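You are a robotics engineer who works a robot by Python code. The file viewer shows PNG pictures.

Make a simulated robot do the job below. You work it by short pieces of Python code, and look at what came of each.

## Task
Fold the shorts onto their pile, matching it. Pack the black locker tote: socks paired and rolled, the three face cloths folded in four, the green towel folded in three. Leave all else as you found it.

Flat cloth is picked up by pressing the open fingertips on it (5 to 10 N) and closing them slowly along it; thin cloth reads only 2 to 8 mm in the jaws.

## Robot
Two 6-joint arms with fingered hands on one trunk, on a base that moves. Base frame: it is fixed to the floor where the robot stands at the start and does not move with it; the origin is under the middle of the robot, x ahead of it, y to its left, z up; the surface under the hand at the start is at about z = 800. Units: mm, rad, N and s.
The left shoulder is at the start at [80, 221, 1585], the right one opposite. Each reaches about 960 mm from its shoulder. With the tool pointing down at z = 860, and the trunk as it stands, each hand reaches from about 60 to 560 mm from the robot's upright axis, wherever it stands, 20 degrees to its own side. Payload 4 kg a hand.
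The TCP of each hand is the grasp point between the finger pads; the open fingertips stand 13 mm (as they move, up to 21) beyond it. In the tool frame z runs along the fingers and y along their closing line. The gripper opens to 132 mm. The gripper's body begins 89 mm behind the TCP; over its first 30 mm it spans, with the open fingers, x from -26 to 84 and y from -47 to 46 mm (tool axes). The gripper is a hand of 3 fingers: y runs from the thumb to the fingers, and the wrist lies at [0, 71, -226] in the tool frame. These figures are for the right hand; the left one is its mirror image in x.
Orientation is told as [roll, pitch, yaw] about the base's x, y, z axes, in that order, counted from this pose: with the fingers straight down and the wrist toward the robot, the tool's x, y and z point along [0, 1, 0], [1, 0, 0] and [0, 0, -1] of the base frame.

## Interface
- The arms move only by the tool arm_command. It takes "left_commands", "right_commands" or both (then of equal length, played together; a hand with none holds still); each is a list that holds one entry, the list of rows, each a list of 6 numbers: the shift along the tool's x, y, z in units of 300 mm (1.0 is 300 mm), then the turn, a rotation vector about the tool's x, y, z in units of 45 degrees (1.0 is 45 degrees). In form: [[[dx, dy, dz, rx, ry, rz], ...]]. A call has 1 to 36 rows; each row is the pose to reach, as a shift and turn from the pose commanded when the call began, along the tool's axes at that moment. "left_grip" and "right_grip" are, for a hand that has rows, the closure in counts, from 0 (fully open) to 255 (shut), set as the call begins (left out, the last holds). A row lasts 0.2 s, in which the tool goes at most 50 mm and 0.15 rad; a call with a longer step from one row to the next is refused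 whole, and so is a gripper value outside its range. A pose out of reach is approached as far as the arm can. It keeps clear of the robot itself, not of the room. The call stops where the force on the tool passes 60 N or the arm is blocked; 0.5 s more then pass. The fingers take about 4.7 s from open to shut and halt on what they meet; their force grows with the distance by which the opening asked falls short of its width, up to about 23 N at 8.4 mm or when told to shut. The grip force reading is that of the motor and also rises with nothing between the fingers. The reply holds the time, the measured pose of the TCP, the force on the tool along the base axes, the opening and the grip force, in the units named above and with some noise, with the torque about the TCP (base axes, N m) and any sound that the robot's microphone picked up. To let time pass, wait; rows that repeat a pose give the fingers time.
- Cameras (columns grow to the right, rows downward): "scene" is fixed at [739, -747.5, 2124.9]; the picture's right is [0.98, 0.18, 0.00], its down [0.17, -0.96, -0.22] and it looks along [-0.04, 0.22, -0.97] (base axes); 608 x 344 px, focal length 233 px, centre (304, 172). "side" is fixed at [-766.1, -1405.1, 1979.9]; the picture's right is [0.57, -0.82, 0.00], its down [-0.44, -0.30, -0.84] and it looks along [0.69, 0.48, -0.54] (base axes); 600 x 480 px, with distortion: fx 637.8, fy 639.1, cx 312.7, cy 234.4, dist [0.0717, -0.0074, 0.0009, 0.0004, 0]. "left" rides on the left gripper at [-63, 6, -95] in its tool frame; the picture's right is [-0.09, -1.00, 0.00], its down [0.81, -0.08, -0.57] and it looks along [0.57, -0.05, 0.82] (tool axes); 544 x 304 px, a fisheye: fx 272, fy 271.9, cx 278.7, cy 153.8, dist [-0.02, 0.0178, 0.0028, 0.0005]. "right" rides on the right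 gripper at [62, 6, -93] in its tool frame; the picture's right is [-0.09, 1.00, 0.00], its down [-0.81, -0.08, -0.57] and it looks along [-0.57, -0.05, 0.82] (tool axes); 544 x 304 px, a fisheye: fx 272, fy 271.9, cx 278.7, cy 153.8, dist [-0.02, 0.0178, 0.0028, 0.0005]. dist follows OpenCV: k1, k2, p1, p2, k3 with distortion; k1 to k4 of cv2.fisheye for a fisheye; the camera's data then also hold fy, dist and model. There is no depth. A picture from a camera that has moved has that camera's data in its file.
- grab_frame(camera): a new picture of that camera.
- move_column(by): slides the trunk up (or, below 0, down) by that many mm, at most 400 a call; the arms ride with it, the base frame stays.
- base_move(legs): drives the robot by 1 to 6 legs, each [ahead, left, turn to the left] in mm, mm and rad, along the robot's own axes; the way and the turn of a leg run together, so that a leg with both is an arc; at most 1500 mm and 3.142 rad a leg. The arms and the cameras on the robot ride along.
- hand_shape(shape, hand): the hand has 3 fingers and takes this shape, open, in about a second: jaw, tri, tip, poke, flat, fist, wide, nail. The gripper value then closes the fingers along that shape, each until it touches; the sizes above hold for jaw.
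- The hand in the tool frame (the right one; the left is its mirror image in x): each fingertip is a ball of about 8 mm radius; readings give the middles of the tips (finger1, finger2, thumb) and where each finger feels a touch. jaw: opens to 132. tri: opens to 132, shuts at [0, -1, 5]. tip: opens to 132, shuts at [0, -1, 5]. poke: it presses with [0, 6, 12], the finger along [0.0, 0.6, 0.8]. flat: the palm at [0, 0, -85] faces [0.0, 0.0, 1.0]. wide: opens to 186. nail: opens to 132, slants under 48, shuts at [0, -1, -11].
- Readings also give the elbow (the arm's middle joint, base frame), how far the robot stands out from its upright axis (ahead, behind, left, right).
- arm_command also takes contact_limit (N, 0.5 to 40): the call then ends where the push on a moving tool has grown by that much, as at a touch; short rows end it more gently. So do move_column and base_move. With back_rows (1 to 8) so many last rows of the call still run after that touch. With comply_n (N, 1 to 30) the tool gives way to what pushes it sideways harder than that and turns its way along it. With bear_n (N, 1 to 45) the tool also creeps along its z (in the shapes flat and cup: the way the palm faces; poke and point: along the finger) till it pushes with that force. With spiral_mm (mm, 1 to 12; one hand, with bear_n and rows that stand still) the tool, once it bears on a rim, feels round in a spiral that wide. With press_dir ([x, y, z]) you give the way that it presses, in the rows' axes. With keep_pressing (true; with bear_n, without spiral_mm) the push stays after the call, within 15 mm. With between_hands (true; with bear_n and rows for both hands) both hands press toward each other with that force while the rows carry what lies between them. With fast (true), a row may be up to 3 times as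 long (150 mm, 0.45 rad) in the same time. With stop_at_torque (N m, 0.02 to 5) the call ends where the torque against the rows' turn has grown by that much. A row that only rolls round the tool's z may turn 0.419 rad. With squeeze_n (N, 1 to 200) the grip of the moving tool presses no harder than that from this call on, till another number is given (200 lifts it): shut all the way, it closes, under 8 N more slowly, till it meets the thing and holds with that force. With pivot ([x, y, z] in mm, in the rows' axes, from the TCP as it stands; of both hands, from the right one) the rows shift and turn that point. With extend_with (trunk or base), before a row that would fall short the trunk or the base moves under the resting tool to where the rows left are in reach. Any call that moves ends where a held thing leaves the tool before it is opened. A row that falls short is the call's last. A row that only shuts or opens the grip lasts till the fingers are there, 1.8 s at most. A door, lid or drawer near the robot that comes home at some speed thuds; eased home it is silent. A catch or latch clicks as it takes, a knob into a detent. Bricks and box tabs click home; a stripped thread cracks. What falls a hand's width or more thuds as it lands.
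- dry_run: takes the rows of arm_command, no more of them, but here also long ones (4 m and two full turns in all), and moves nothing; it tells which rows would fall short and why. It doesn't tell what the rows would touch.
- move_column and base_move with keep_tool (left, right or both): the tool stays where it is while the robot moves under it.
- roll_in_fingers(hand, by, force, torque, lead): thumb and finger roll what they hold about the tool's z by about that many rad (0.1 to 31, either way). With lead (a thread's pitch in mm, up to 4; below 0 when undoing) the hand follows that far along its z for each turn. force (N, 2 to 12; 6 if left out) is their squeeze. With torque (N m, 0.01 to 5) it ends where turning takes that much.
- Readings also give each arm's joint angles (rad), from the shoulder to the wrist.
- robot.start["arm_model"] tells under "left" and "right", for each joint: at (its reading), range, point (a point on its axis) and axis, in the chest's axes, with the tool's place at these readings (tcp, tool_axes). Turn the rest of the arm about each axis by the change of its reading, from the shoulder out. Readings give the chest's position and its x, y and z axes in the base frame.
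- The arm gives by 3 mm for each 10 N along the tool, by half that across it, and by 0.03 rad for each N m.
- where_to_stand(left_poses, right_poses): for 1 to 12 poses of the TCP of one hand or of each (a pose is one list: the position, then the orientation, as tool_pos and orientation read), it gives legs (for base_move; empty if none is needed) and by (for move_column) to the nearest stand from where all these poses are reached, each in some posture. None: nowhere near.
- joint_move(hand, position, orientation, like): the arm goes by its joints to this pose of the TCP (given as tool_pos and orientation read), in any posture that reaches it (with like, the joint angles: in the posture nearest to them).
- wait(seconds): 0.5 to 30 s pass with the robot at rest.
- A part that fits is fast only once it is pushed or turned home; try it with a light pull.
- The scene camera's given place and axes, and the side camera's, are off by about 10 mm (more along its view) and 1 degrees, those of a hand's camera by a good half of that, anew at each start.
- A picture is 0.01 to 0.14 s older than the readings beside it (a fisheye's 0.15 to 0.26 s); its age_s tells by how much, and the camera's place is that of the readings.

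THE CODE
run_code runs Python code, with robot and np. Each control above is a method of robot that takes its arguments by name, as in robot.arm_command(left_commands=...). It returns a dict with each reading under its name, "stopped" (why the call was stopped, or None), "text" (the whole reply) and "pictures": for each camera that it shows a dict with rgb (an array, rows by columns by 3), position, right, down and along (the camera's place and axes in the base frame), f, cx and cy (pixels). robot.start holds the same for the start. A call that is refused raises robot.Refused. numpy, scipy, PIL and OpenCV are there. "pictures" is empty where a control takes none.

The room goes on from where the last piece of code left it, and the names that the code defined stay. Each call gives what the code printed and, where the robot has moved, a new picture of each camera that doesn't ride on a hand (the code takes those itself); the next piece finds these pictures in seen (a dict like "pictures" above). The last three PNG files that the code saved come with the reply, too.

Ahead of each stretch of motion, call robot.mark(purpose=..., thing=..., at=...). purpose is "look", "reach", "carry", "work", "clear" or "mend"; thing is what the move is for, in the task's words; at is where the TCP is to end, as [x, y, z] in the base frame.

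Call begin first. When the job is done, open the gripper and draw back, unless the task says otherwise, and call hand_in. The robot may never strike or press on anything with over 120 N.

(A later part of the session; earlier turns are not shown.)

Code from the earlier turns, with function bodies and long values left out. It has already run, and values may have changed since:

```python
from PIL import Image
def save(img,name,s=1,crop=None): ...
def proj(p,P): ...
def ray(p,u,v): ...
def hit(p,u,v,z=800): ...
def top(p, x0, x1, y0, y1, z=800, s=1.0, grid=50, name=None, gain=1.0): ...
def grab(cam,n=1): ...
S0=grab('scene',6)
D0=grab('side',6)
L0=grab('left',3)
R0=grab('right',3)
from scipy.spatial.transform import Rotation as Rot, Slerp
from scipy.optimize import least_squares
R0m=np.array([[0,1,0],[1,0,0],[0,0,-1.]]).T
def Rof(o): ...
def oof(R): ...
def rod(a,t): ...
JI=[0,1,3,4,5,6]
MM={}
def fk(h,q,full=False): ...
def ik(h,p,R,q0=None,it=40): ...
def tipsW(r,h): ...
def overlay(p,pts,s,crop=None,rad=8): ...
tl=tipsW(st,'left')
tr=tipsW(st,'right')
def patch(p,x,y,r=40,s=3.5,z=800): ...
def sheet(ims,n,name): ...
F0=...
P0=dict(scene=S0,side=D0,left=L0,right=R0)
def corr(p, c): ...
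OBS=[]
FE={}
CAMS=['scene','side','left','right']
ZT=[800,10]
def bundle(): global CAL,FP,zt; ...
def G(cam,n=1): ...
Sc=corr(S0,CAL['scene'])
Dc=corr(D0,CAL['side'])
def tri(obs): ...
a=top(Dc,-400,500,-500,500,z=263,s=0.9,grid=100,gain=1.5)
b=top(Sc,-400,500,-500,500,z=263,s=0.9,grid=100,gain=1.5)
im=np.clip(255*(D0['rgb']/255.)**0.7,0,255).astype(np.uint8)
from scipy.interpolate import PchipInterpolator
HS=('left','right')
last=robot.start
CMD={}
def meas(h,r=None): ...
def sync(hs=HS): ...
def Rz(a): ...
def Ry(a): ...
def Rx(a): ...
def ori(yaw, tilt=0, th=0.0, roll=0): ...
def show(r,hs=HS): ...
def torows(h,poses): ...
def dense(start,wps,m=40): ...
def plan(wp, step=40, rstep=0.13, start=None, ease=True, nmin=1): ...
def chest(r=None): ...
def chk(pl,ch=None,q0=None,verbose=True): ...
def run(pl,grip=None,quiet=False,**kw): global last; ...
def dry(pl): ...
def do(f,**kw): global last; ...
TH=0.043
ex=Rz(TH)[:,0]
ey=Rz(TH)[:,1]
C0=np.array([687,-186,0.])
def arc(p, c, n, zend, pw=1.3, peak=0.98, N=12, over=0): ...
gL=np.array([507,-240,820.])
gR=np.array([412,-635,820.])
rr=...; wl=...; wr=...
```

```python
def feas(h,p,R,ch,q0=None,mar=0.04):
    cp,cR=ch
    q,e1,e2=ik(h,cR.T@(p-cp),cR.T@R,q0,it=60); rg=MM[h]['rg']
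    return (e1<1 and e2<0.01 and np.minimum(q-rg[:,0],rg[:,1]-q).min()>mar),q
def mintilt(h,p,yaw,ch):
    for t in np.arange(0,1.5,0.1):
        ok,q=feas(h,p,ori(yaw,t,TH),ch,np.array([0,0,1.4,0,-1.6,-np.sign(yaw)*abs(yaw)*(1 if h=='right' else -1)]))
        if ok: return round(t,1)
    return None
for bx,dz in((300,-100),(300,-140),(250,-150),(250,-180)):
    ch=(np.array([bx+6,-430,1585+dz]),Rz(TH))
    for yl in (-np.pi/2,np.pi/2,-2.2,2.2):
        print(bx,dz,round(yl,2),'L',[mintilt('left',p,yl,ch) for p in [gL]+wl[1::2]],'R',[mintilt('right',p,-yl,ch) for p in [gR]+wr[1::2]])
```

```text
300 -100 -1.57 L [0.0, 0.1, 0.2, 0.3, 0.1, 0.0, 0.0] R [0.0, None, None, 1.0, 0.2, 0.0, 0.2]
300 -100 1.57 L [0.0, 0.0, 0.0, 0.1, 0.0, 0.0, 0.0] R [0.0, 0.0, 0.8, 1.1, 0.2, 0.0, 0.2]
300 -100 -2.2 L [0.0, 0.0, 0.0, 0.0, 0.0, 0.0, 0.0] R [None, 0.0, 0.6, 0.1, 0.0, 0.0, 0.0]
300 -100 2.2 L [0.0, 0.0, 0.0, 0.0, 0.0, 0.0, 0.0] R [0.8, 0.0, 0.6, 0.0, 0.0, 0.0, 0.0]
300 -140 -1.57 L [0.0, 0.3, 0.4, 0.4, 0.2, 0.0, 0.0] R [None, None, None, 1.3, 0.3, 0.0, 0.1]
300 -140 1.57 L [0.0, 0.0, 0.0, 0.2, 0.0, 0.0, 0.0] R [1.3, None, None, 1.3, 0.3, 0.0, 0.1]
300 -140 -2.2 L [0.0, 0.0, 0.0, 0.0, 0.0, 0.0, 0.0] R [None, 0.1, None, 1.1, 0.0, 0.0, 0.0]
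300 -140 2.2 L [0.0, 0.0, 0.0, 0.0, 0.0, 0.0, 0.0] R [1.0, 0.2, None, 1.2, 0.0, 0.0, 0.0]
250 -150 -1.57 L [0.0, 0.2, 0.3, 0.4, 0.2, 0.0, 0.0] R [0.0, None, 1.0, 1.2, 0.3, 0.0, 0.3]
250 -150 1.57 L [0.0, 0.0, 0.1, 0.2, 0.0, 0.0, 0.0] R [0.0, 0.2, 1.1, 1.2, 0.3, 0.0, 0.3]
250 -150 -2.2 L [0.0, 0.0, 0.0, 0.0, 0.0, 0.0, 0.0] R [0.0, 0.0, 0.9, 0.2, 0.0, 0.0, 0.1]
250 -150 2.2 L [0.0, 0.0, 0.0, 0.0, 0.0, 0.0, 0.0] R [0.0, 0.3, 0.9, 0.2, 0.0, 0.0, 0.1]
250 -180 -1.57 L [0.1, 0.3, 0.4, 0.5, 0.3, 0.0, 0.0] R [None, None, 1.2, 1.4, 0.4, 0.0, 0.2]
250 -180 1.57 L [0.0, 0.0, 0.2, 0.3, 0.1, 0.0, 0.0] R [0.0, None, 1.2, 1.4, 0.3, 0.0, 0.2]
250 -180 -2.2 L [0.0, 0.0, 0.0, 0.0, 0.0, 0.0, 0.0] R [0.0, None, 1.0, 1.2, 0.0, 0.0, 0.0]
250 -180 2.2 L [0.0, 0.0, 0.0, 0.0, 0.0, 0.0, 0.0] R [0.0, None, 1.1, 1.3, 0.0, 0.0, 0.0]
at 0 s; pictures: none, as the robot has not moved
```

```python
tp=np.interp(np.arange(1,13),[0,2,5,6,8,12],[0,.35,.95,1.0,.7,.35])
for bx,by,dz in((270,-430,-80),(270,-330,-80),(290,-330,-90),(250,-380,-100),(290,-280,-90)):
  for sg in (1,-1):
    wp={'left':[(p,ori(-sg*np.pi/2,0.5*tp[i],TH)) for i,p in enumerate(wl)],'right':[(p,ori(sg*np.pi/2,tp[i],TH)) for i,p in enumerate(wr)]}
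    s0={'left':(gL,ori(-sg*np.pi/2,0,TH)),'right':(gR,ori(sg*np.pi/2,0,TH))}
    pl=plan(wp,start=s0); pl={h:[s0[h]]+pl[h] for h in pl}; print(bx,by,dz,sg)
    rr=chk(pl,(np.array([bx+6,by,1585+dz]),Rz(TH)))
```

```text
270 -430 -80 1
left n 24 maxerr [0.02 0.  ] bad [] margins [1.26 0.67 0.37 2.02 0.19 1.74] maxdq 0.16 wrist xmax 835.0 elbow zmin 1129.0 min|q5| 1.39
right n 24 maxerr [19.42  0.03] bad [23] margins [0.82 0.34 0.12 1.76 0.07 1.82] maxdq 0.45 wrist xmax 907.0 elbow zmin 1129.0 min|q5| 1.08
arms apart min 251 at 18
270 -430 -80 -1
left n 24 maxerr [0.01 0.  ] bad [] margins [1.69 0.59 0.32 2.1  0.48 1.58] maxdq 0.16 wrist xmax 829.0 elbow zmin 1128.0 min|q5| 1.3
right n 24 maxerr [23.53  0.03] bad [23] margins [0.95 0.29 0.1  1.78 0.17 1.78] maxdq 0.43 wrist xmax 913.0 elbow zmin 1129.0 min|q5| 1.08
arms apart min 217 at 3
270 -330 -80 1
left n 24 maxerr [12.4   0.05] bad [2, 3, 4, 5, 6, 7, 8] margins [0.94 0.85 0.5  1.98 0.   1.92] maxdq 0.19 wrist xmax 835.0 elbow zmin 1129.0 min|q5| 1.45
right n 24 maxerr [16.92  0.03] bad [23] margins [1.43 0.2  0.08 2.01 0.74 1.39] maxdq 0.38 wrist xmax 907.0 elbow zmin 1129.0 min|q5| 0.77
arms apart min 248 at 20
270 -330 -80 -1
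left n 24 maxerr [0.01 0.  ] bad [] margins [1.45 0.61 0.33 2.13 0.66 1.23] maxdq 0.15 wrist xmax 829.0 elbow zmin 1128.0 min|q5| 1.13
right n 24 maxerr [52.5   0.22] bad [1, 2, 3, 4, 5, 6, 7, 8, 22, 23] margins [0.55 0.57 0.19 1.68 0.   1.95] maxdq 0.61 wrist xmax 910.0 elbow zmin 1129.0 min|q5| 1.11
arms apart min 271 at 5
290 -330 -90 1
left n 24 maxerr [24.96  0.11] bad [0, 1, 2, 3, 4, 5, 6, 7, 8, 9, 10] margins [0.87 0.81 0.44 1.97 0.   1.91] maxdq 0.16 wrist xmax 835.0 elbow zmin 1118.0 min|q5| 1.53
right n 24 maxerr [0.02 0.  ] bad [] margins [1.17 0.14 0.03 2.02 0.72 1.14] maxdq 0.29 wrist xmax 919.0 elbow zmin 1119.0 min|q5| 0.69
arms apart min 248 at 20
290 -330 -90 -1
left n 24 maxerr [0.01 0.  ] bad [] margins [1.4  0.55 0.27 2.15 0.64 1.18] maxdq 0.14 wrist xmax 829.0 elbow zmin 1118.0 min|q5| 1.1
right n 24 maxerr [80.8   0.34] bad [0, 1, 2, 3, 4, 5, 6, 7, 8, 9] margins [0.42 0.55 0.15 1.65 0.   1.93] maxdq 0.42 wrist xmax 924.0 elbow zmin 1119.0 min|q5| 1.11
arms apart min 249 at 5
250 -380 -100 1
left n 24 maxerr [0.02 0.  ] bad [] margins [1.13 0.79 0.41 1.98 0.03 1.78] maxdq 0.17 wrist xmax 835.0 elbow zmin 1108.0 min|q5| 1.45
right n 24 maxerr [23.36  0.03] bad [23] margins [1.44 0.27 0.06 1.89 0.43 1.68] maxdq 0.43 wrist xmax 907.0 elbow zmin 1109.0 min|q5| 1.06
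arms apart min 251 at 18
250 -380 -100 -1
left n 24 maxerr [0.01 0.  ] bad [] margins [1.75 0.62 0.3  2.13 0.53 1.42] maxdq 0.15 wrist xmax 829.0 elbow zmin 1109.0 min|q5| 1.26
right n 24 maxerr [23.25  0.04] bad [3, 4, 5, 23] margins [0.82 0.45 0.12 1.74 0.   1.83] maxdq 0.6 wrist xmax 913.0 elbow zmin 1109.0 min|q5| 1.08
arms apart min 273 at 3
290 -280 -90 1
left n 24 maxerr [44.37  0.19] bad [0, 1, 2, 3, 4, 5, 6, 7, 8, 9, 10, 11, 12, 13] margins [0.77 0.93 0.53 1.96 0.   1.99] maxdq 0.17 wrist xmax 835.0 elbow zmin 1118.0 min|q5| 1.55
right n 24 maxerr [0.02 0.  ] bad [] margins [0.58 0.26 0.05 2.02 0.8  0.24] maxdq 0.31 wrist xmax 919.0 elbow zmin 1119.0 min|q5| 0.58
arms apart min 191 at 3
290 -280 -90 -1
left n 24 maxerr [0.01 0.  ] bad [] margins [1.14 0.62 0.31 2.16 0.71 0.93] maxdq 0.14 wrist xmax 829.0 elbow zmin 1119.0 min|q5| 0.97
right n 24 maxerr [108.42   0.46] bad [0, 1, 2, 3, 4, 5, 6, 7, 8, 9, 10, 23] margins [0.35 0.69 0.24 1.61 0.   2.01] maxdq 0.45 wrist xmax 913.0 elbow zmin 1119.0 min|q5| 1.25
arms apart min 238 at 5
at 0 s; pictures: none, as the robot has not moved
```

```python
B1=np.array([275,-405,0.]); DZ=-110
def rel_to_now(p,R,B,th,dz=0):
    # where a pose must be now so that it lands on (p,R) after the base goes to B,th and the trunk moves by dz
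    b=last['robot x, y, heading']; M=Rz(b[2]-th)
    return M@(np.array(p,float)-B)+[b[0],b[1],-dz], M@R
hv={'left':(np.r_[gL[:2],862],ori(-np.pi/2,0.05,TH)),'right':(np.r_[gR[:2],862],ori(np.pi/2,0.0,TH))}
wp={h:[rel_to_now(*hv[h],B1,TH,DZ)] for h in HS}
for h in HS:
    p0,R0_=CMD[h]; p1,R1=wp[h][0]
    mid=Slerp([0,1],Rot.from_matrix([R0_,R1]))(0.5).as_matrix()
    wp[h]=[((p0+p1)/2,Ry(-0.2)@mid),(p1,R1)]
pl=plan(wp,step=45,rstep=0.14); chk(pl); dry(pl)
```

```text
left n 13 maxerr [19.82  0.08] bad [0, 1, 2, 3, 4, 5, 6, 7, 8, 9] margins [1.12 0.66 0.51 2.29 0.   2.08] maxdq 0.15 wrist xmax 536.0 elbow zmin 1209.0 min|q5| 1.99
right n 13 maxerr [7.24 0.03] bad [0, 1, 2] margins [0.97 0.31 0.37 2.28 0.   2.02] maxdq 0.28 wrist xmax 547.0 elbow zmin 1209.0 min|q5| 1.75
arms apart min 269 at 12
left hand would fall short: row 1, 2, 3, 4, 5, 6, 7, 8, 9, 10, 11, 12, 13 (row 1: joint 5 at its end (1 is at the shoulder); short by 10.0 mm and 0.052 rad; another posture of the arm reaches the last pose; with extend_with the robot looks for a place from which the rows are in reach)
right hand would fall short: row 1, 2, 3, 4, 5 (row 1: joint 5 at its end (1 is at the shoulder); short by 6.0 mm and 0.017 rad; another posture of the arm reaches the last pose; with extend_with the robot looks for a place from which the rows are in reach)
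left fingertips at the last pose, as now bent (base frame): [[224.0, 83.0, 967.0], [248.0, 83.0, 968.0], [235.0, 232.0, 968.0]]
right fingertips at the last pose, as now bent (base frame): [[112.0, -160.0, 967.0], [136.0, -160.0, 967.0], [124.0, -309.0, 969.0]]
at 0 s; pictures: scene, side
```

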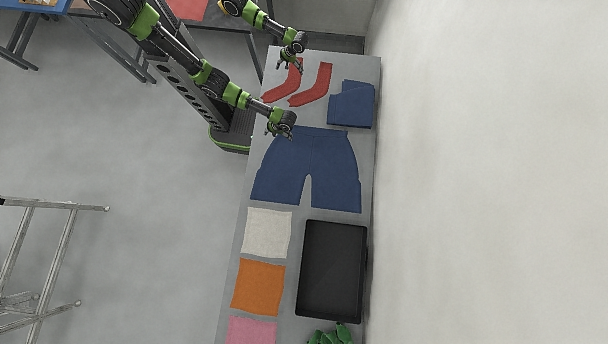

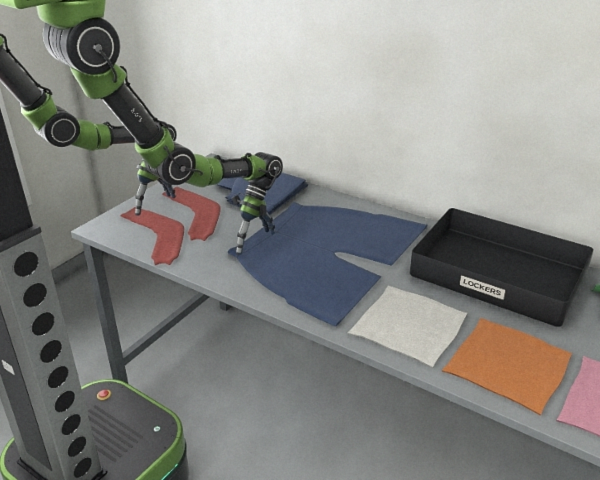

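```python
hv={'left':(np.r_[gL[:2],862],ori(np.pi/2,0.0,TH)),'right':(np.r_[gR[:2],862],ori(np.pi/2,0.0,TH))}
wp={h:[rel_to_now(*hv[h],B1,TH,DZ)] for h in HS}
for h in HS:
    p0,R0_=CMD[h]; p1,R1=wp[h][0]
    mid=Slerp([0,1],Rot.from_matrix([R0_,R1]))(0.5).as_matrix()
    wp[h]=[((p0+p1)/2-[0,0,15],Ry(-0.45)@mid),(p1,R1)]
pl=plan(wp,step=45,rstep=0.14); chk(pl); dry(pl)
```

```text
left n 14 maxerr [0.02 0.  ] bad [] margins [1.64 0.54 0.45 2.16 0.01 1.5 ] maxdq 0.18 wrist xmax 533.0 elbow zmin 1209.0 min|q5| 1.46
right n 14 maxerr [0.02 0.  ] bad [] margins [0.97 0.31 0.37 2.29 0.01 2.12] maxdq 0.26 wrist xmax 544.0 elbow zmin 1209.0 min|q5| 1.49
arms apart min 358 at 13
every row is in reach
left fingertips at the last pose, as now bent (base frame): [[247.0, 231.0, 967.0], [223.0, 231.0, 967.0], [235.0, 82.0, 968.0]]
right fingertips at the last pose, as now bent (base frame): [[112.0, -160.0, 967.0], [136.0, -160.0, 967.0], [124.0, -309.0, 969.0]]
at 0 s; pictures: scene, side
```

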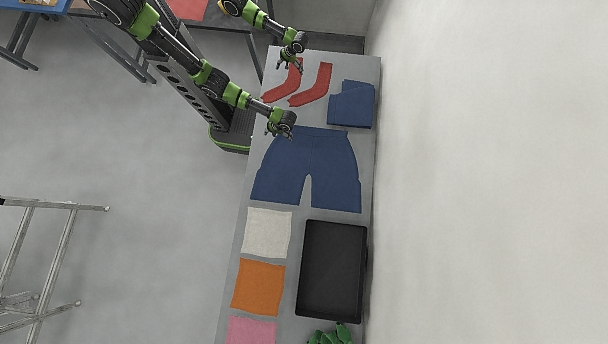

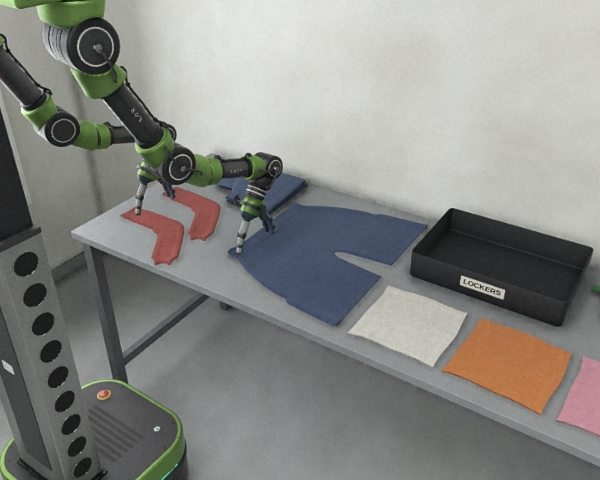

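```python
def base_to(x,y,th,via=(),**kw):
    b=np.array(last['robot x, y, heading'],float); legs=[]
    for X,Y,T in list(via)+[(x,y,th)]:
        dth=T-b[2]; d=Rz(-b[2])[:2,:2]@np.array([X-b[0],Y-b[1]])
        if abs(dth)>1e-4:
            V=np.array([[np.sin(dth),-(1-np.cos(dth))],[1-np.cos(dth),np.sin(dth)]])/dth; d=np.linalg.solve(V,d)
        legs.append([float(d[0]),float(d[1]),float(dth)]); b=np.array([X,Y,T])
    return do(robot.base_move,legs=legs,**kw)
robot.mark(purpose='reach',thing='shorts',at=[412,-635,822])
run(pl,grip={'left':155,'right':155})
Sx=G('scene',4)
base_to(B1[0],B1[1],TH)
L1=G('left',2);R1=G('right',2);S1=G('scene',4);D1=G('side',4); st1=last
save(np.vstack([L1['rgb'],R1['rgb']]),'a.png',2)
Image.fromarray(np.hstack([top(L1,330,730,-400,-80,z=804,s=2),top(R1,330,730,-800,-480,z=804,s=2)])).save('b.png')
top(Sx,250,1150,-800,400,z=804,s=1.2,name='c.png');
```

```text
t 3.5 stopped None base [-2.3, 0.8, 0.002] chest z 1585.3
  left [235.5, 155.9, 972.8] [-0.005, 0.0, 1.571] F [0.6, 0.1, -0.1] w 50.8 gf 0.1 tips [[-12.5, 34.6, 5.1], [12.1, 33.8, 5.7], [0.5, -34.2, 4.5]]
  right [124.1, -235.3, 972.5] [-0.002, 0.0, 1.571] F [0.8, -0.6, -0.4] w 52.2 gf 0.0 tips [[12.5, 34.4, 5.0], [-11.8, 33.7, 5.2], [-0.3, -34.7, 4.7]]
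   left joints allow a turn about the tool's z of [0.698, -1.047]
   right joints allow a turn about the tool's z of [0.524, -0.873]
t 6.6 stopped None base [274.5, -413.7, 0.038] chest z 1585.3
  left [499.7, -244.1, 972.8] [0.0, 0.003, 1.609] F [0.4, 0.3, 0.1] w 50.8 gf 0.1 tips [[-12.5, 34.6, 5.1], [12.1, 33.8, 5.7], [0.5, -34.2, 4.5]]
  right [404.1, -638.8, 972.7] [-0.002, 0.0, 1.611] F [0.2, 0.2, -0.3] w 52.2 gf 0.0 tips [[12.5, 34.4, 5.0], [-11.8, 33.7, 5.2], [-0.3, -34.7, 4.7]]
at 7 s; pictures: scene, side, a.png, b.png, c.png
```

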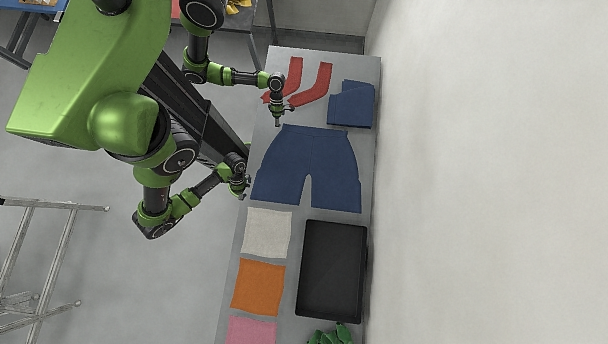

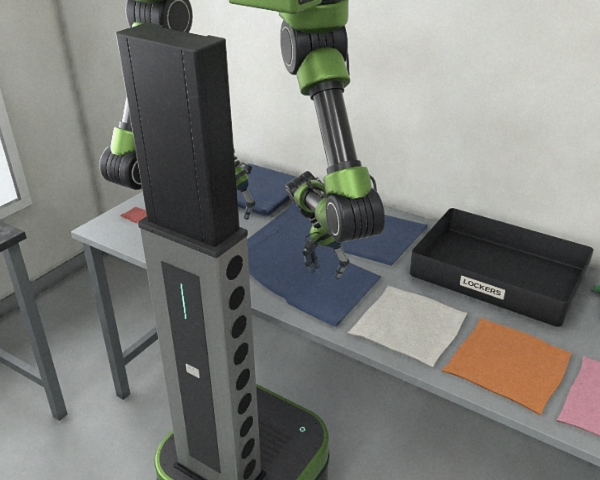

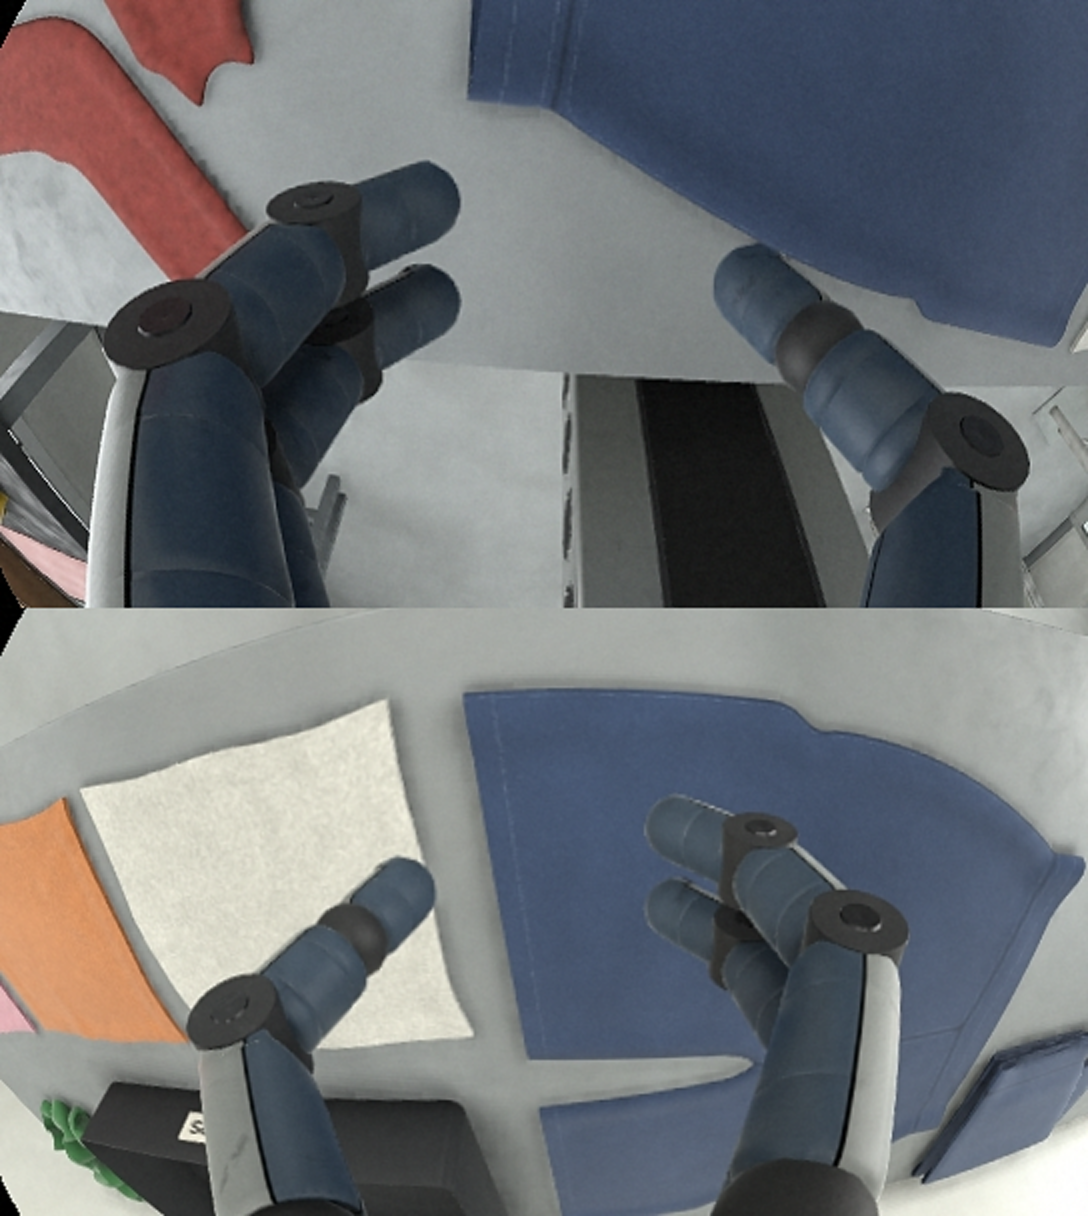

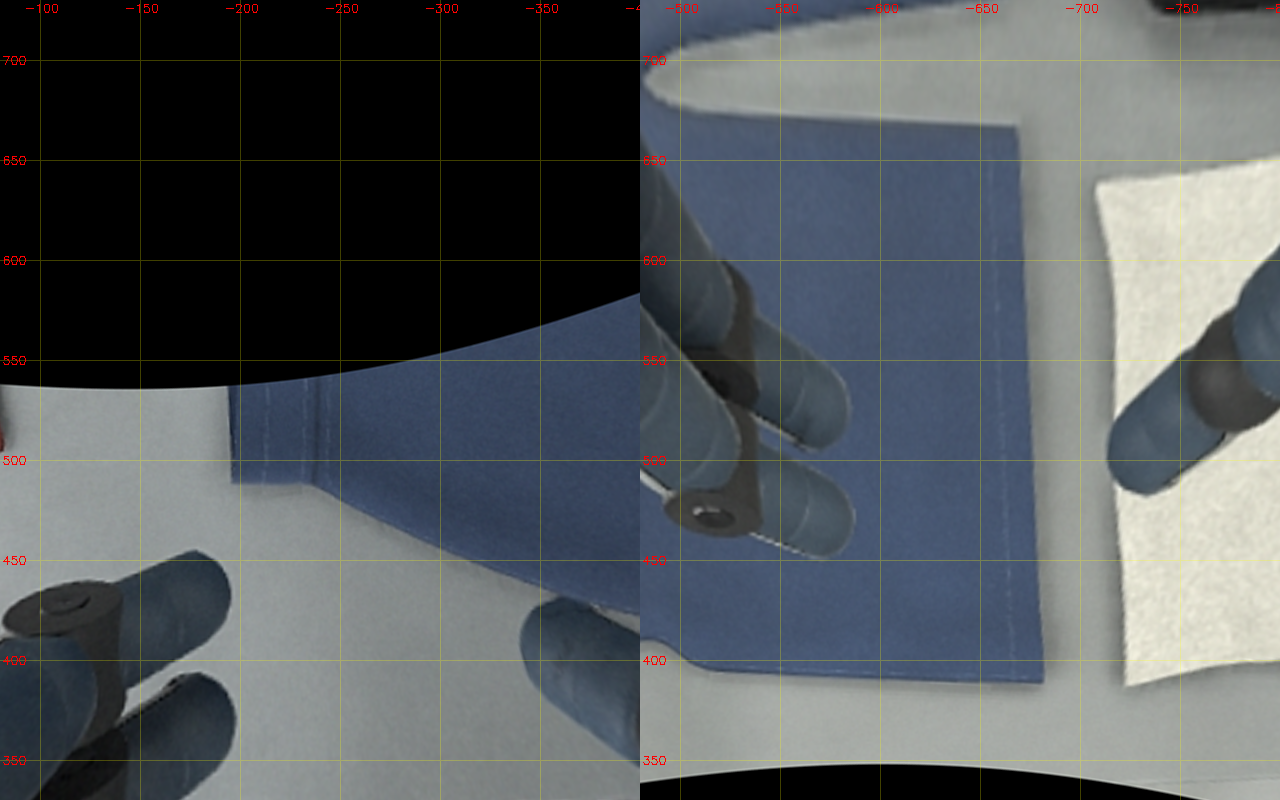

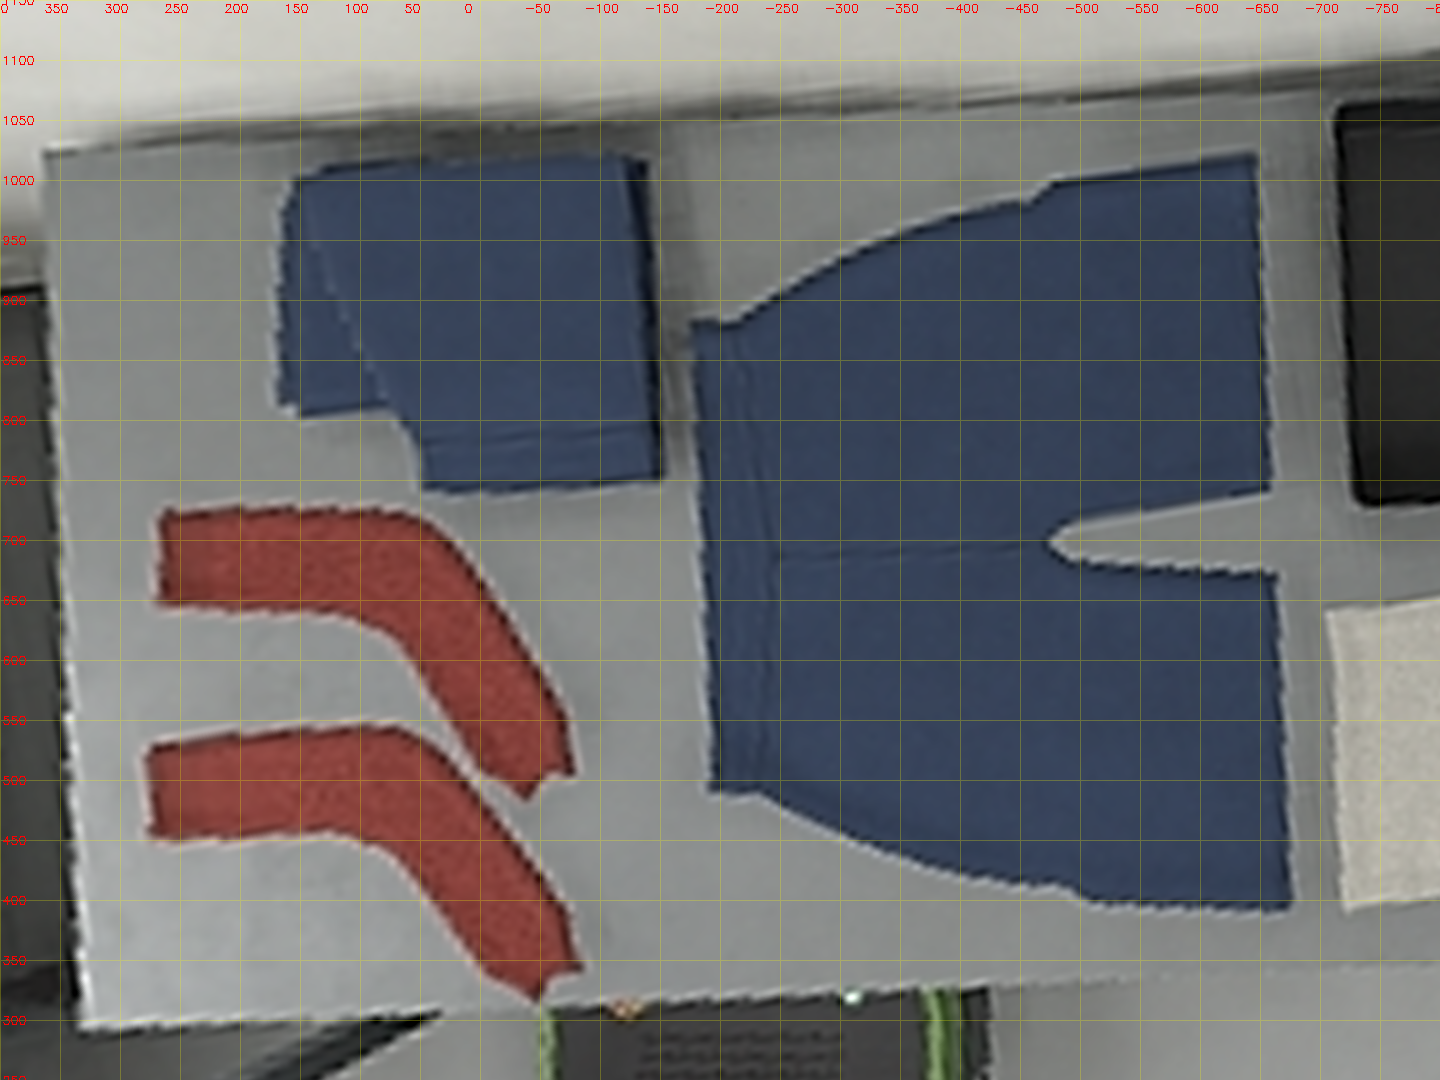

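```python
do(robot.move_column,by=-110)
gL=np.array([507,-240,824.]); gR=np.array([409,-637,824.])
pl=plan({'left':[(gL,ori(np.pi/2,0,TH))],'right':[(gR,ori(np.pi/2,0,TH))]},step=20)
run(pl)
def still(hs,n): return {h:[CMD[h]]*n for h in hs}
r=run(still(HS,5),bear_n=7)
print(r['text'])
def hands(name='a.png',s=2):
    global Lp,Rp
    Lp=G('left');Rp=G('right'); save(np.vstack([Lp['rgb'],Rp['rgb']]),name,s)
hands()
```

```text
t 8.4 stopped None base [274.7, -413.9, 0.038] chest z 1474.9
  left [501.0, -246.1, 863.7] [0.0, 0.002, 1.609] F [-0.1, 0.0, 0.5] w 50.8 gf 0.1 tips [[-12.5, 34.6, 5.1], [12.1, 33.8, 5.7], [0.5, -34.2, 4.5]]
  right [405.3, -640.8, 862.7] [-0.002, -0.002, 1.609] F [0.3, 0.0, -0.1] w 52.2 gf 0.0 tips [[12.5, 34.4, 5.0], [-11.8, 33.7, 5.2], [-0.3, -34.7, 4.7]]
t 9.7 stopped None base [274.7, -413.9, 0.036] chest z 1475.1
  left [507.1, -239.8, 823.3] [0.002, 0.002, 1.609] F [-0.3, 0.1, 0.3] w 50.8 gf 0.1 tips [[-12.5, 34.6, 5.1], [12.1, 33.8, 5.7], [0.5, -34.2, 4.5]]
  right [409.3, -636.3, 823.6] [-0.002, -0.002, 1.611] F [0.2, -0.7, 0.0] w 52.2 gf 0.2 tips [[12.5, 34.4, 5.0], [-11.8, 33.7, 5.2], [-0.3, -34.7, 4.7]]
   left joints allow a turn about the tool's z of [0.873, -1.047]
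   right joints allow a turn about the tool's z of [1.047, -0.873]
t 11.4 stopped None base [274.7, -413.9, 0.038] chest z 1475.2
  left [507.0, -239.8, 816.5] [0.0, -0.003, 1.609] F [-0.7, 0.4, 6.3] w 51.0 gf 0.0 tips [[-12.5, 34.6, 5.1], [12.1, 33.8, 5.7], [0.5, -34.2, 4.5]]
  right [408.6, -636.3, 815.5] [-0.004, -0.002, 1.609] F [0.9, -0.8, 6.1] w 52.2 gf 0.0 tips [[12.5, 34.4, 5.0], [-11.8, 33.7, 5.2], [-0.3, -34.7, 4.7]]
   left_mean force [-0.31, 0.32, 3.09]
   right_mean force [0.33, -0.14, 1.9]
   left joints allow a turn about the tool's z of [1.047, -1.047]
   right joints allow a turn about the tool's z of [1.396, -0.873]
clock: 11.4
left_tool_pos: [507.0, -239.8, 816.5]
left_orientation: [0.0, -0.003, 1.609]
left_wrist_force: [-0.7, 0.4, 6.3]
left_mean force: [-0.31, 0.32, 3.09]
left_ft_torque: [0.19, -0.04, 0.0]
left_gripper_width: 51.0
left_finger_force: 0.0
left_shape: jaw
left_fingertips: [[-12.5, 34.6, 5.1], [12.1, 33.8, 5.7], [0.5, -34.2, 4.5]]
left_joint angles: [0.07, -0.564, 0.0, 1.963, 0.696, -1.484, 1.407]
left_elbow: [176.0, -205.0, 1138.0]
right_tool_pos: [408.6, -636.3, 815.5]
right_orientation: [-0.004, -0.002, 1.609]
right_wrist_force: [0.9, -0.8, 6.1]
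right_mean force: [0.33, -0.14, 1.9]
right_ft_torque: [0.07, 0.04, -0.02]
right_gripper_width: 52.2
right_finger_force: 0.0
right_shape: jaw
right_fingertips: [[12.5, 34.4, 5.0], [-11.8, 33.7, 5.2], [-0.3, -34.7, 4.7]]
right_joint angles: [-0.909, -0.78, 0.0, 2.04, -0.421, -1.819, -0.646]
right_elbow: [223.0, -821.0, 1182.0]
left joints allow a turn about the tool's z of: [1.047, -1.047]
right joints allow a turn about the tool's z of: [1.396, -0.873]
trunk travel left (down, up): [-728.0, 112.0]
robot x, y, heading: [274.7, -413.9, 0.038]
stands out: [330.0, 290.0, 300.0, 490.0]
chest position: [271.6, -411.6, 1475.2]
chest axes: [[0.9992, 0.0393, 0.0004], [-0.0393, 0.9992, 0.0005], [-0.0004, -0.0005, 1.0]]
at 11 s; pictures: scene, side, a.png
```

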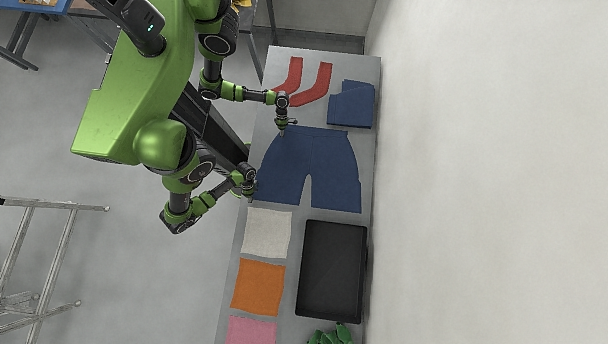

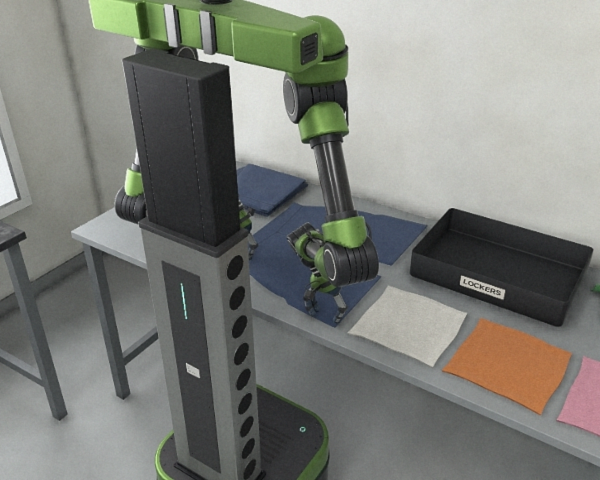

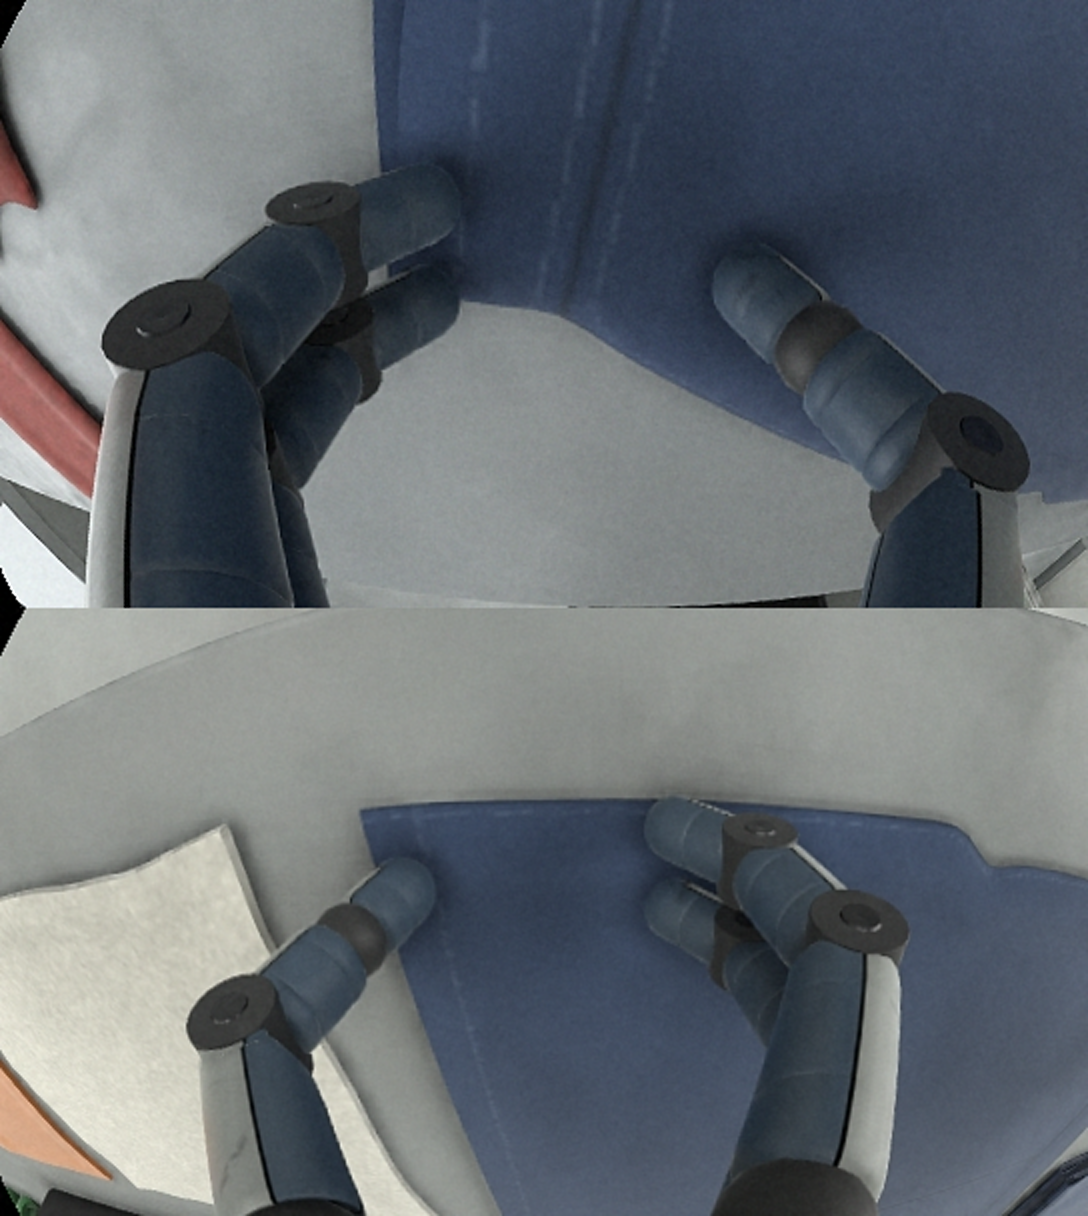

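```python
def slide(d,n,hold=2):
    return {h:[(CMD[h][0]+np.array(v,float)*min(1,(i+1)/n),CMD[h][1]) for i in range(n+hold)] for h,v in d.items()}
r=run(slide({'left':-ey*14,'right':ey*14},9,3),grip={'left':255,'right':255},bear_n=7)
hands()
```

```text
t 14.4 stopped None base [274.7, -413.9, 0.036] chest z 1475.0
  left [507.8, -253.9, 816.8] [-0.002, 0.003, 1.609] F [0.1, 0.8, 4.3] w 1.0 gf 20.9 tips [[-12.3, 3.3, 5.3], [12.1, 1.2, 5.5], [-0.7, -18.7, 4.2]]
  right [408.9, -621.7, 815.4] [-0.004, -0.005, 1.611] F [1.2, 1.4, 4.7] w 0.0 gf 23.4 tips [[11.5, 9.7, 4.7], [-10.9, 11.4, 5.0], [-0.5, -3.9, 3.1]]
   left_mean force [-0.14, 1.48, 6.87]
   right_mean force [0.73, 1.38, 7.55]
   left joints allow a turn about the tool's z of [1.047, -0.873]
   right joints allow a turn about the tool's z of [1.222, -1.047]
at 15 s; pictures: scene, side, a.png
```

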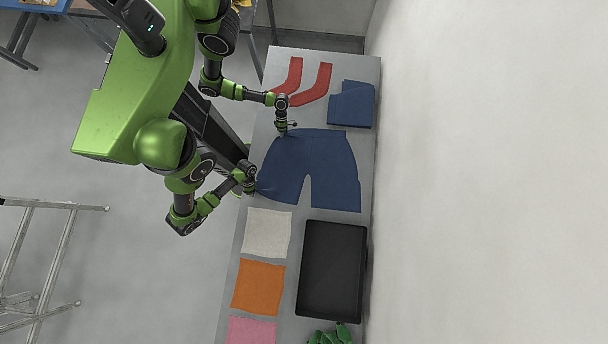

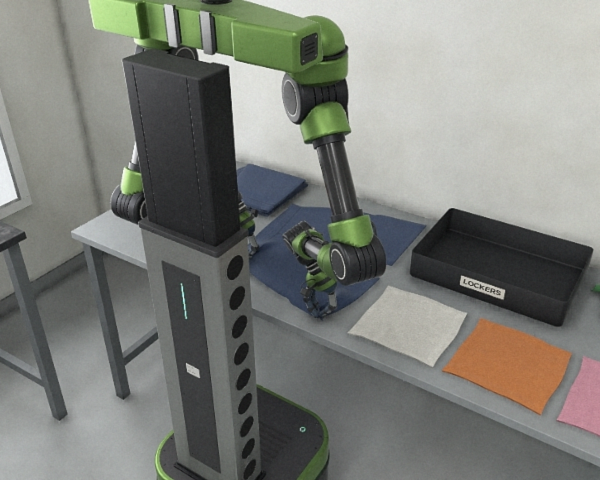

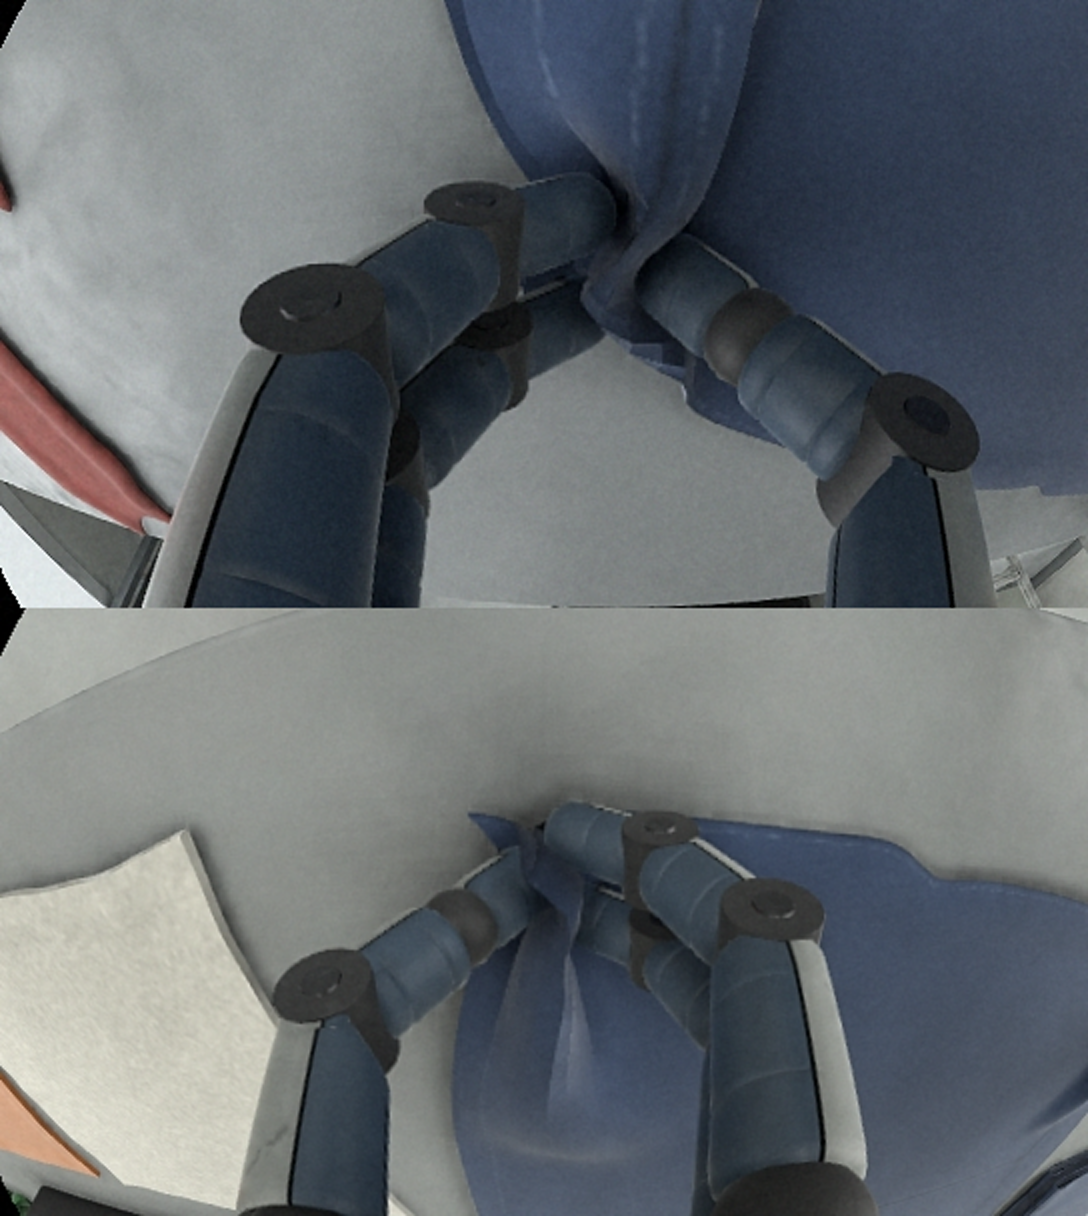

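```python
pL=meas('left')[0];pR=meas('right')[0]
wl=arc(pL,C0,ex,828,pw=1.35,peak=1.0);wr=arc(pR,C0,ex,828,pw=1.35,peak=0.99)
tp=np.interp(np.arange(1,13),[0,2,5,6,8,12],[0,.3,.85,.9,.65,.35])
tl_=np.interp(np.arange(1,13),[0,4,6,12],[0,.15,.15,0])
WP={'left':[(p,ori(np.pi/2,tl_[i],TH)) for i,p in enumerate(wl)],'right':[(p,ori(np.pi/2,tp[i],TH)) for i,p in enumerate(wr)]}
print(np.round(wl),np.round(wr))
pl=plan(WP,step=30); chk(pl); dry(pl)
```

```text
[[ 528. -253.  861.]
 [ 553. -252.  897.]
 [ 581. -251.  928.]
 [ 611. -249.  957.]
 [ 646. -248.  984.]
 [ 690. -246. 1004.]
 [ 733. -244.  985.]
 [ 768. -243.  961.]
 [ 798. -241.  934.]
 [ 826. -240.  905.]
 [ 852. -239.  870.]
 [ 871. -238.  828.]] [[ 441. -620.  887.]
 [ 483. -619.  945.]
 [ 528. -617.  994.]
 [ 577. -614. 1040.]
 [ 634. -612. 1082.]
 [ 705. -609. 1115.]
 [ 776. -606. 1084.]
 [ 833. -603. 1044.]
 [ 883. -601. 1001.]
 [ 927. -599.  953.]
 [ 969. -598.  897.]
 [1001. -596.  828.]]
left n 30 maxerr [0.01 0.  ] bad [] margins [1.85 0.59 0.31 2.14 0.18 1.2 ] maxdq 0.12 wrist xmax 868.0 elbow zmin 1099.0 min|q5| 1.42
right n 30 maxerr [1.83 0.  ] bad [] margins [0.88 0.34 0.   1.84 0.04 1.68] maxdq 0.31 wrist xmax 921.0 elbow zmin 1099.0 min|q5| 1.06
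arms apart min 312 at 29
right hand would fall short: row 11, 12, 13, 14 (row 11: joint 3 at its end (1 is at the shoulder); short by 11.0 mm and 0.017 rad; another posture of the arm reaches the last pose; with extend_with the robot looks for a place from which the rows are in reach)
left fingertips at the last pose, as now bent (base frame): [[883.0, -236.0, 824.0], [859.0, -240.0, 823.0], [872.0, -251.0, 824.0]]
right fingertips at the last pose, as now bent (base frame): [[991.0, -586.0, 819.0], [1013.0, -584.0, 827.0], [1002.0, -600.0, 825.0]]
at 15 s; pictures: scene, side
```

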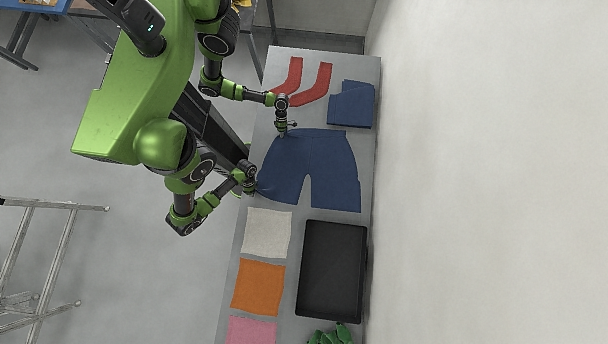

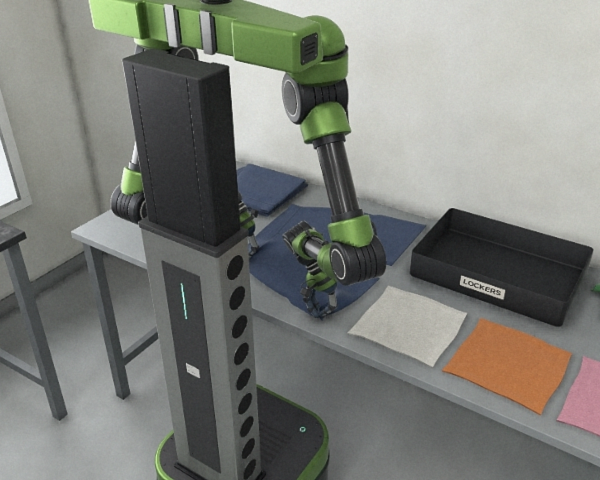

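```python
def dryok(pl,say=True):
    ok=True
    n=len(next(iter(pl.values())))
    idx=list(range(n)) if n<=36 else list(np.unique(np.linspace(0,n-1,36).round().astype(int)))
    t=robot.dry_run(**{h+'_commands':[torows(h,[p[i] for i in idx])] for h,p in pl.items()})['text']
    ok='every row is in reach' in t
    if not ok and say: print('\n'.join(l for l in t.split('\n') if 'fingertips' not in l))
    return ok
wl=arc(pL,C0,ex,828,pw=1.45,peak=0.98);wr=arc(pR,C0,ex,828,pw=1.45,peak=0.97)
tp=np.interp(np.arange(1,13),[0,2,4,6,8,12],[0,.25,.45,.6,.55,.35]); yw=np.interp(np.arange(1,13),[0,3,6,9,12],[0,.35,.4,.1,0])
WP={'left':[(p,ori(np.pi/2,tl_[i],TH)) for i,p in enumerate(wl)],'right':[(p,ori(np.pi/2+yw[i],tp[i],TH)) for i,p in enumerate(wr)]}
pl=plan(WP,step=30); chk(pl)
if dryok(pl):
    robot.mark(purpose='work',thing='shorts',at=list(map(float,wr[-1])))
    k=int(np.argmax([p[2] for p,R in pl['right']]))+1
    run({h:pl[h][:k] for h in HS}); rest={h:pl[h][k:] for h in HS}; hands()
```

```text
left n 30 maxerr [0.01 0.  ] bad [] margins [1.85 0.59 0.3  2.14 0.19 1.2 ] maxdq 0.12 wrist xmax 868.0 elbow zmin 1099.0 min|q5| 1.42
right n 30 maxerr [20.28  0.05] bad [9, 10, 11, 12, 13] margins [0.81 0.31 0.   1.92 0.05 1.29] maxdq 0.3 wrist xmax 921.0 elbow zmin 1099.0 min|q5| 1.06
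arms apart min 312 at 29
right hand would fall short: row 9, 10, 11, 12, 13, 14, 15 (row 9: joint 3 at its end (1 is at the shoulder); short by 6.0 mm and 0.0 rad; another posture of the arm reaches the last pose; with extend_with the robot looks for a place from which the rows are in reach)
at 15 s; pictures: scene, side
```

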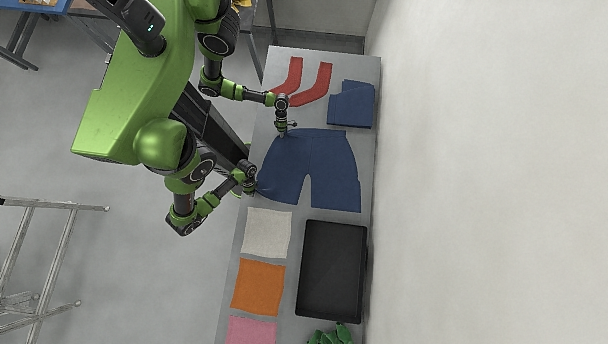

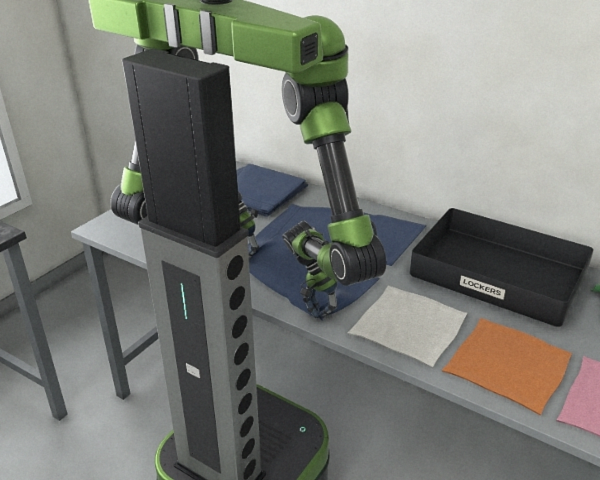

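```python
def arc(p,c,n,zend,pw=1.15,pw2=1.4,peak=0.98,N=12,over=0):
    r=(c-p)@n; out=[]
    for a in np.linspace(0,np.pi,N+1)[1:]:
        w=pw if a<np.pi/2 else pw2
        cx,sz=np.cos(a),np.sin(a); k=(abs(cx)**w+abs(sz)**w)**(-1/w); f=a/np.pi
        q=p+n*(r*(1-cx*k)+over*f); q[2]=p[2]+(zend-p[2])*f+peak*r*sz*k; out.append(q)
    return out
wl=arc(pL,C0,ex,828,pw=1.1,peak=0.97);wr=arc(pR,C0,ex,828,pw=1.05,peak=0.96)
ok=False
for t4,t6,y4 in((.6,.7,0.),(.55,.65,.15),(.7,.85,0),(.8,1.0,0)):
    tp=np.interp(np.arange(1,13),[0,2,4,6,8,12],[0,.28,t4,t6,.6,.35]); yw=np.interp(np.arange(1,13),[0,3,6,9,12],[0,y4,y4,0,0])
    WP={'left':[(p,ori(np.pi/2,tl_[i],TH)) for i,p in enumerate(wl)],'right':[(p,ori(np.pi/2+yw[i],tp[i],TH)) for i,p in enumerate(wr)]}
    pl=plan(WP,step=30); chk(pl)
    if dryok(pl): ok=True; break
if ok:
    robot.mark(purpose='work',thing='shorts',at=list(map(float,wr[-1])))
    k=int(np.argmax([p[2] for p,R in pl['right']]))+1
    run({h:pl[h][:k] for h in HS}); rest={h:pl[h][k:] for h in HS}; hands()
```

```text
left n 30 maxerr [0.01 0.  ] bad [] margins [1.85 0.6  0.37 2.14 0.19 1.21] maxdq 0.12 wrist xmax 868.0 elbow zmin 1099.0 min|q5| 1.42
right n 30 maxerr [0.02 0.  ] bad [] margins [0.94 0.4  0.02 1.96 0.14 1.62] maxdq 0.3 wrist xmax 921.0 elbow zmin 1099.0 min|q5| 1.06
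arms apart min 312 at 29
t 18.6 stopped None base [274.7, -413.9, 0.036] chest z 1475.0
  left [692.0, -246.0, 997.5] [-0.147, 0.002, 1.614] F [0.1, -2.1, -0.4] w 2.5 gf 23.0 tips [[-11.8, 1.6, 3.0], [11.5, -1.6, 4.5], [-1.0, -14.4, 2.7]]
  right [708.0, -608.8, 1105.3] [-0.691, -0.002, 1.616] F [-0.9, 1.8, -3.7] w 0.0 gf 23.5 tips [[11.5, 9.7, 4.7], [-10.9, 11.4, 5.0], [0.1, -3.0, 2.6]]
   left joints allow a turn about the tool's z of [0.175, -1.222]
   right joints allow a turn about the tool's z of [0.349, -1.396]
at 19 s; pictures: scene, side, a.png
```

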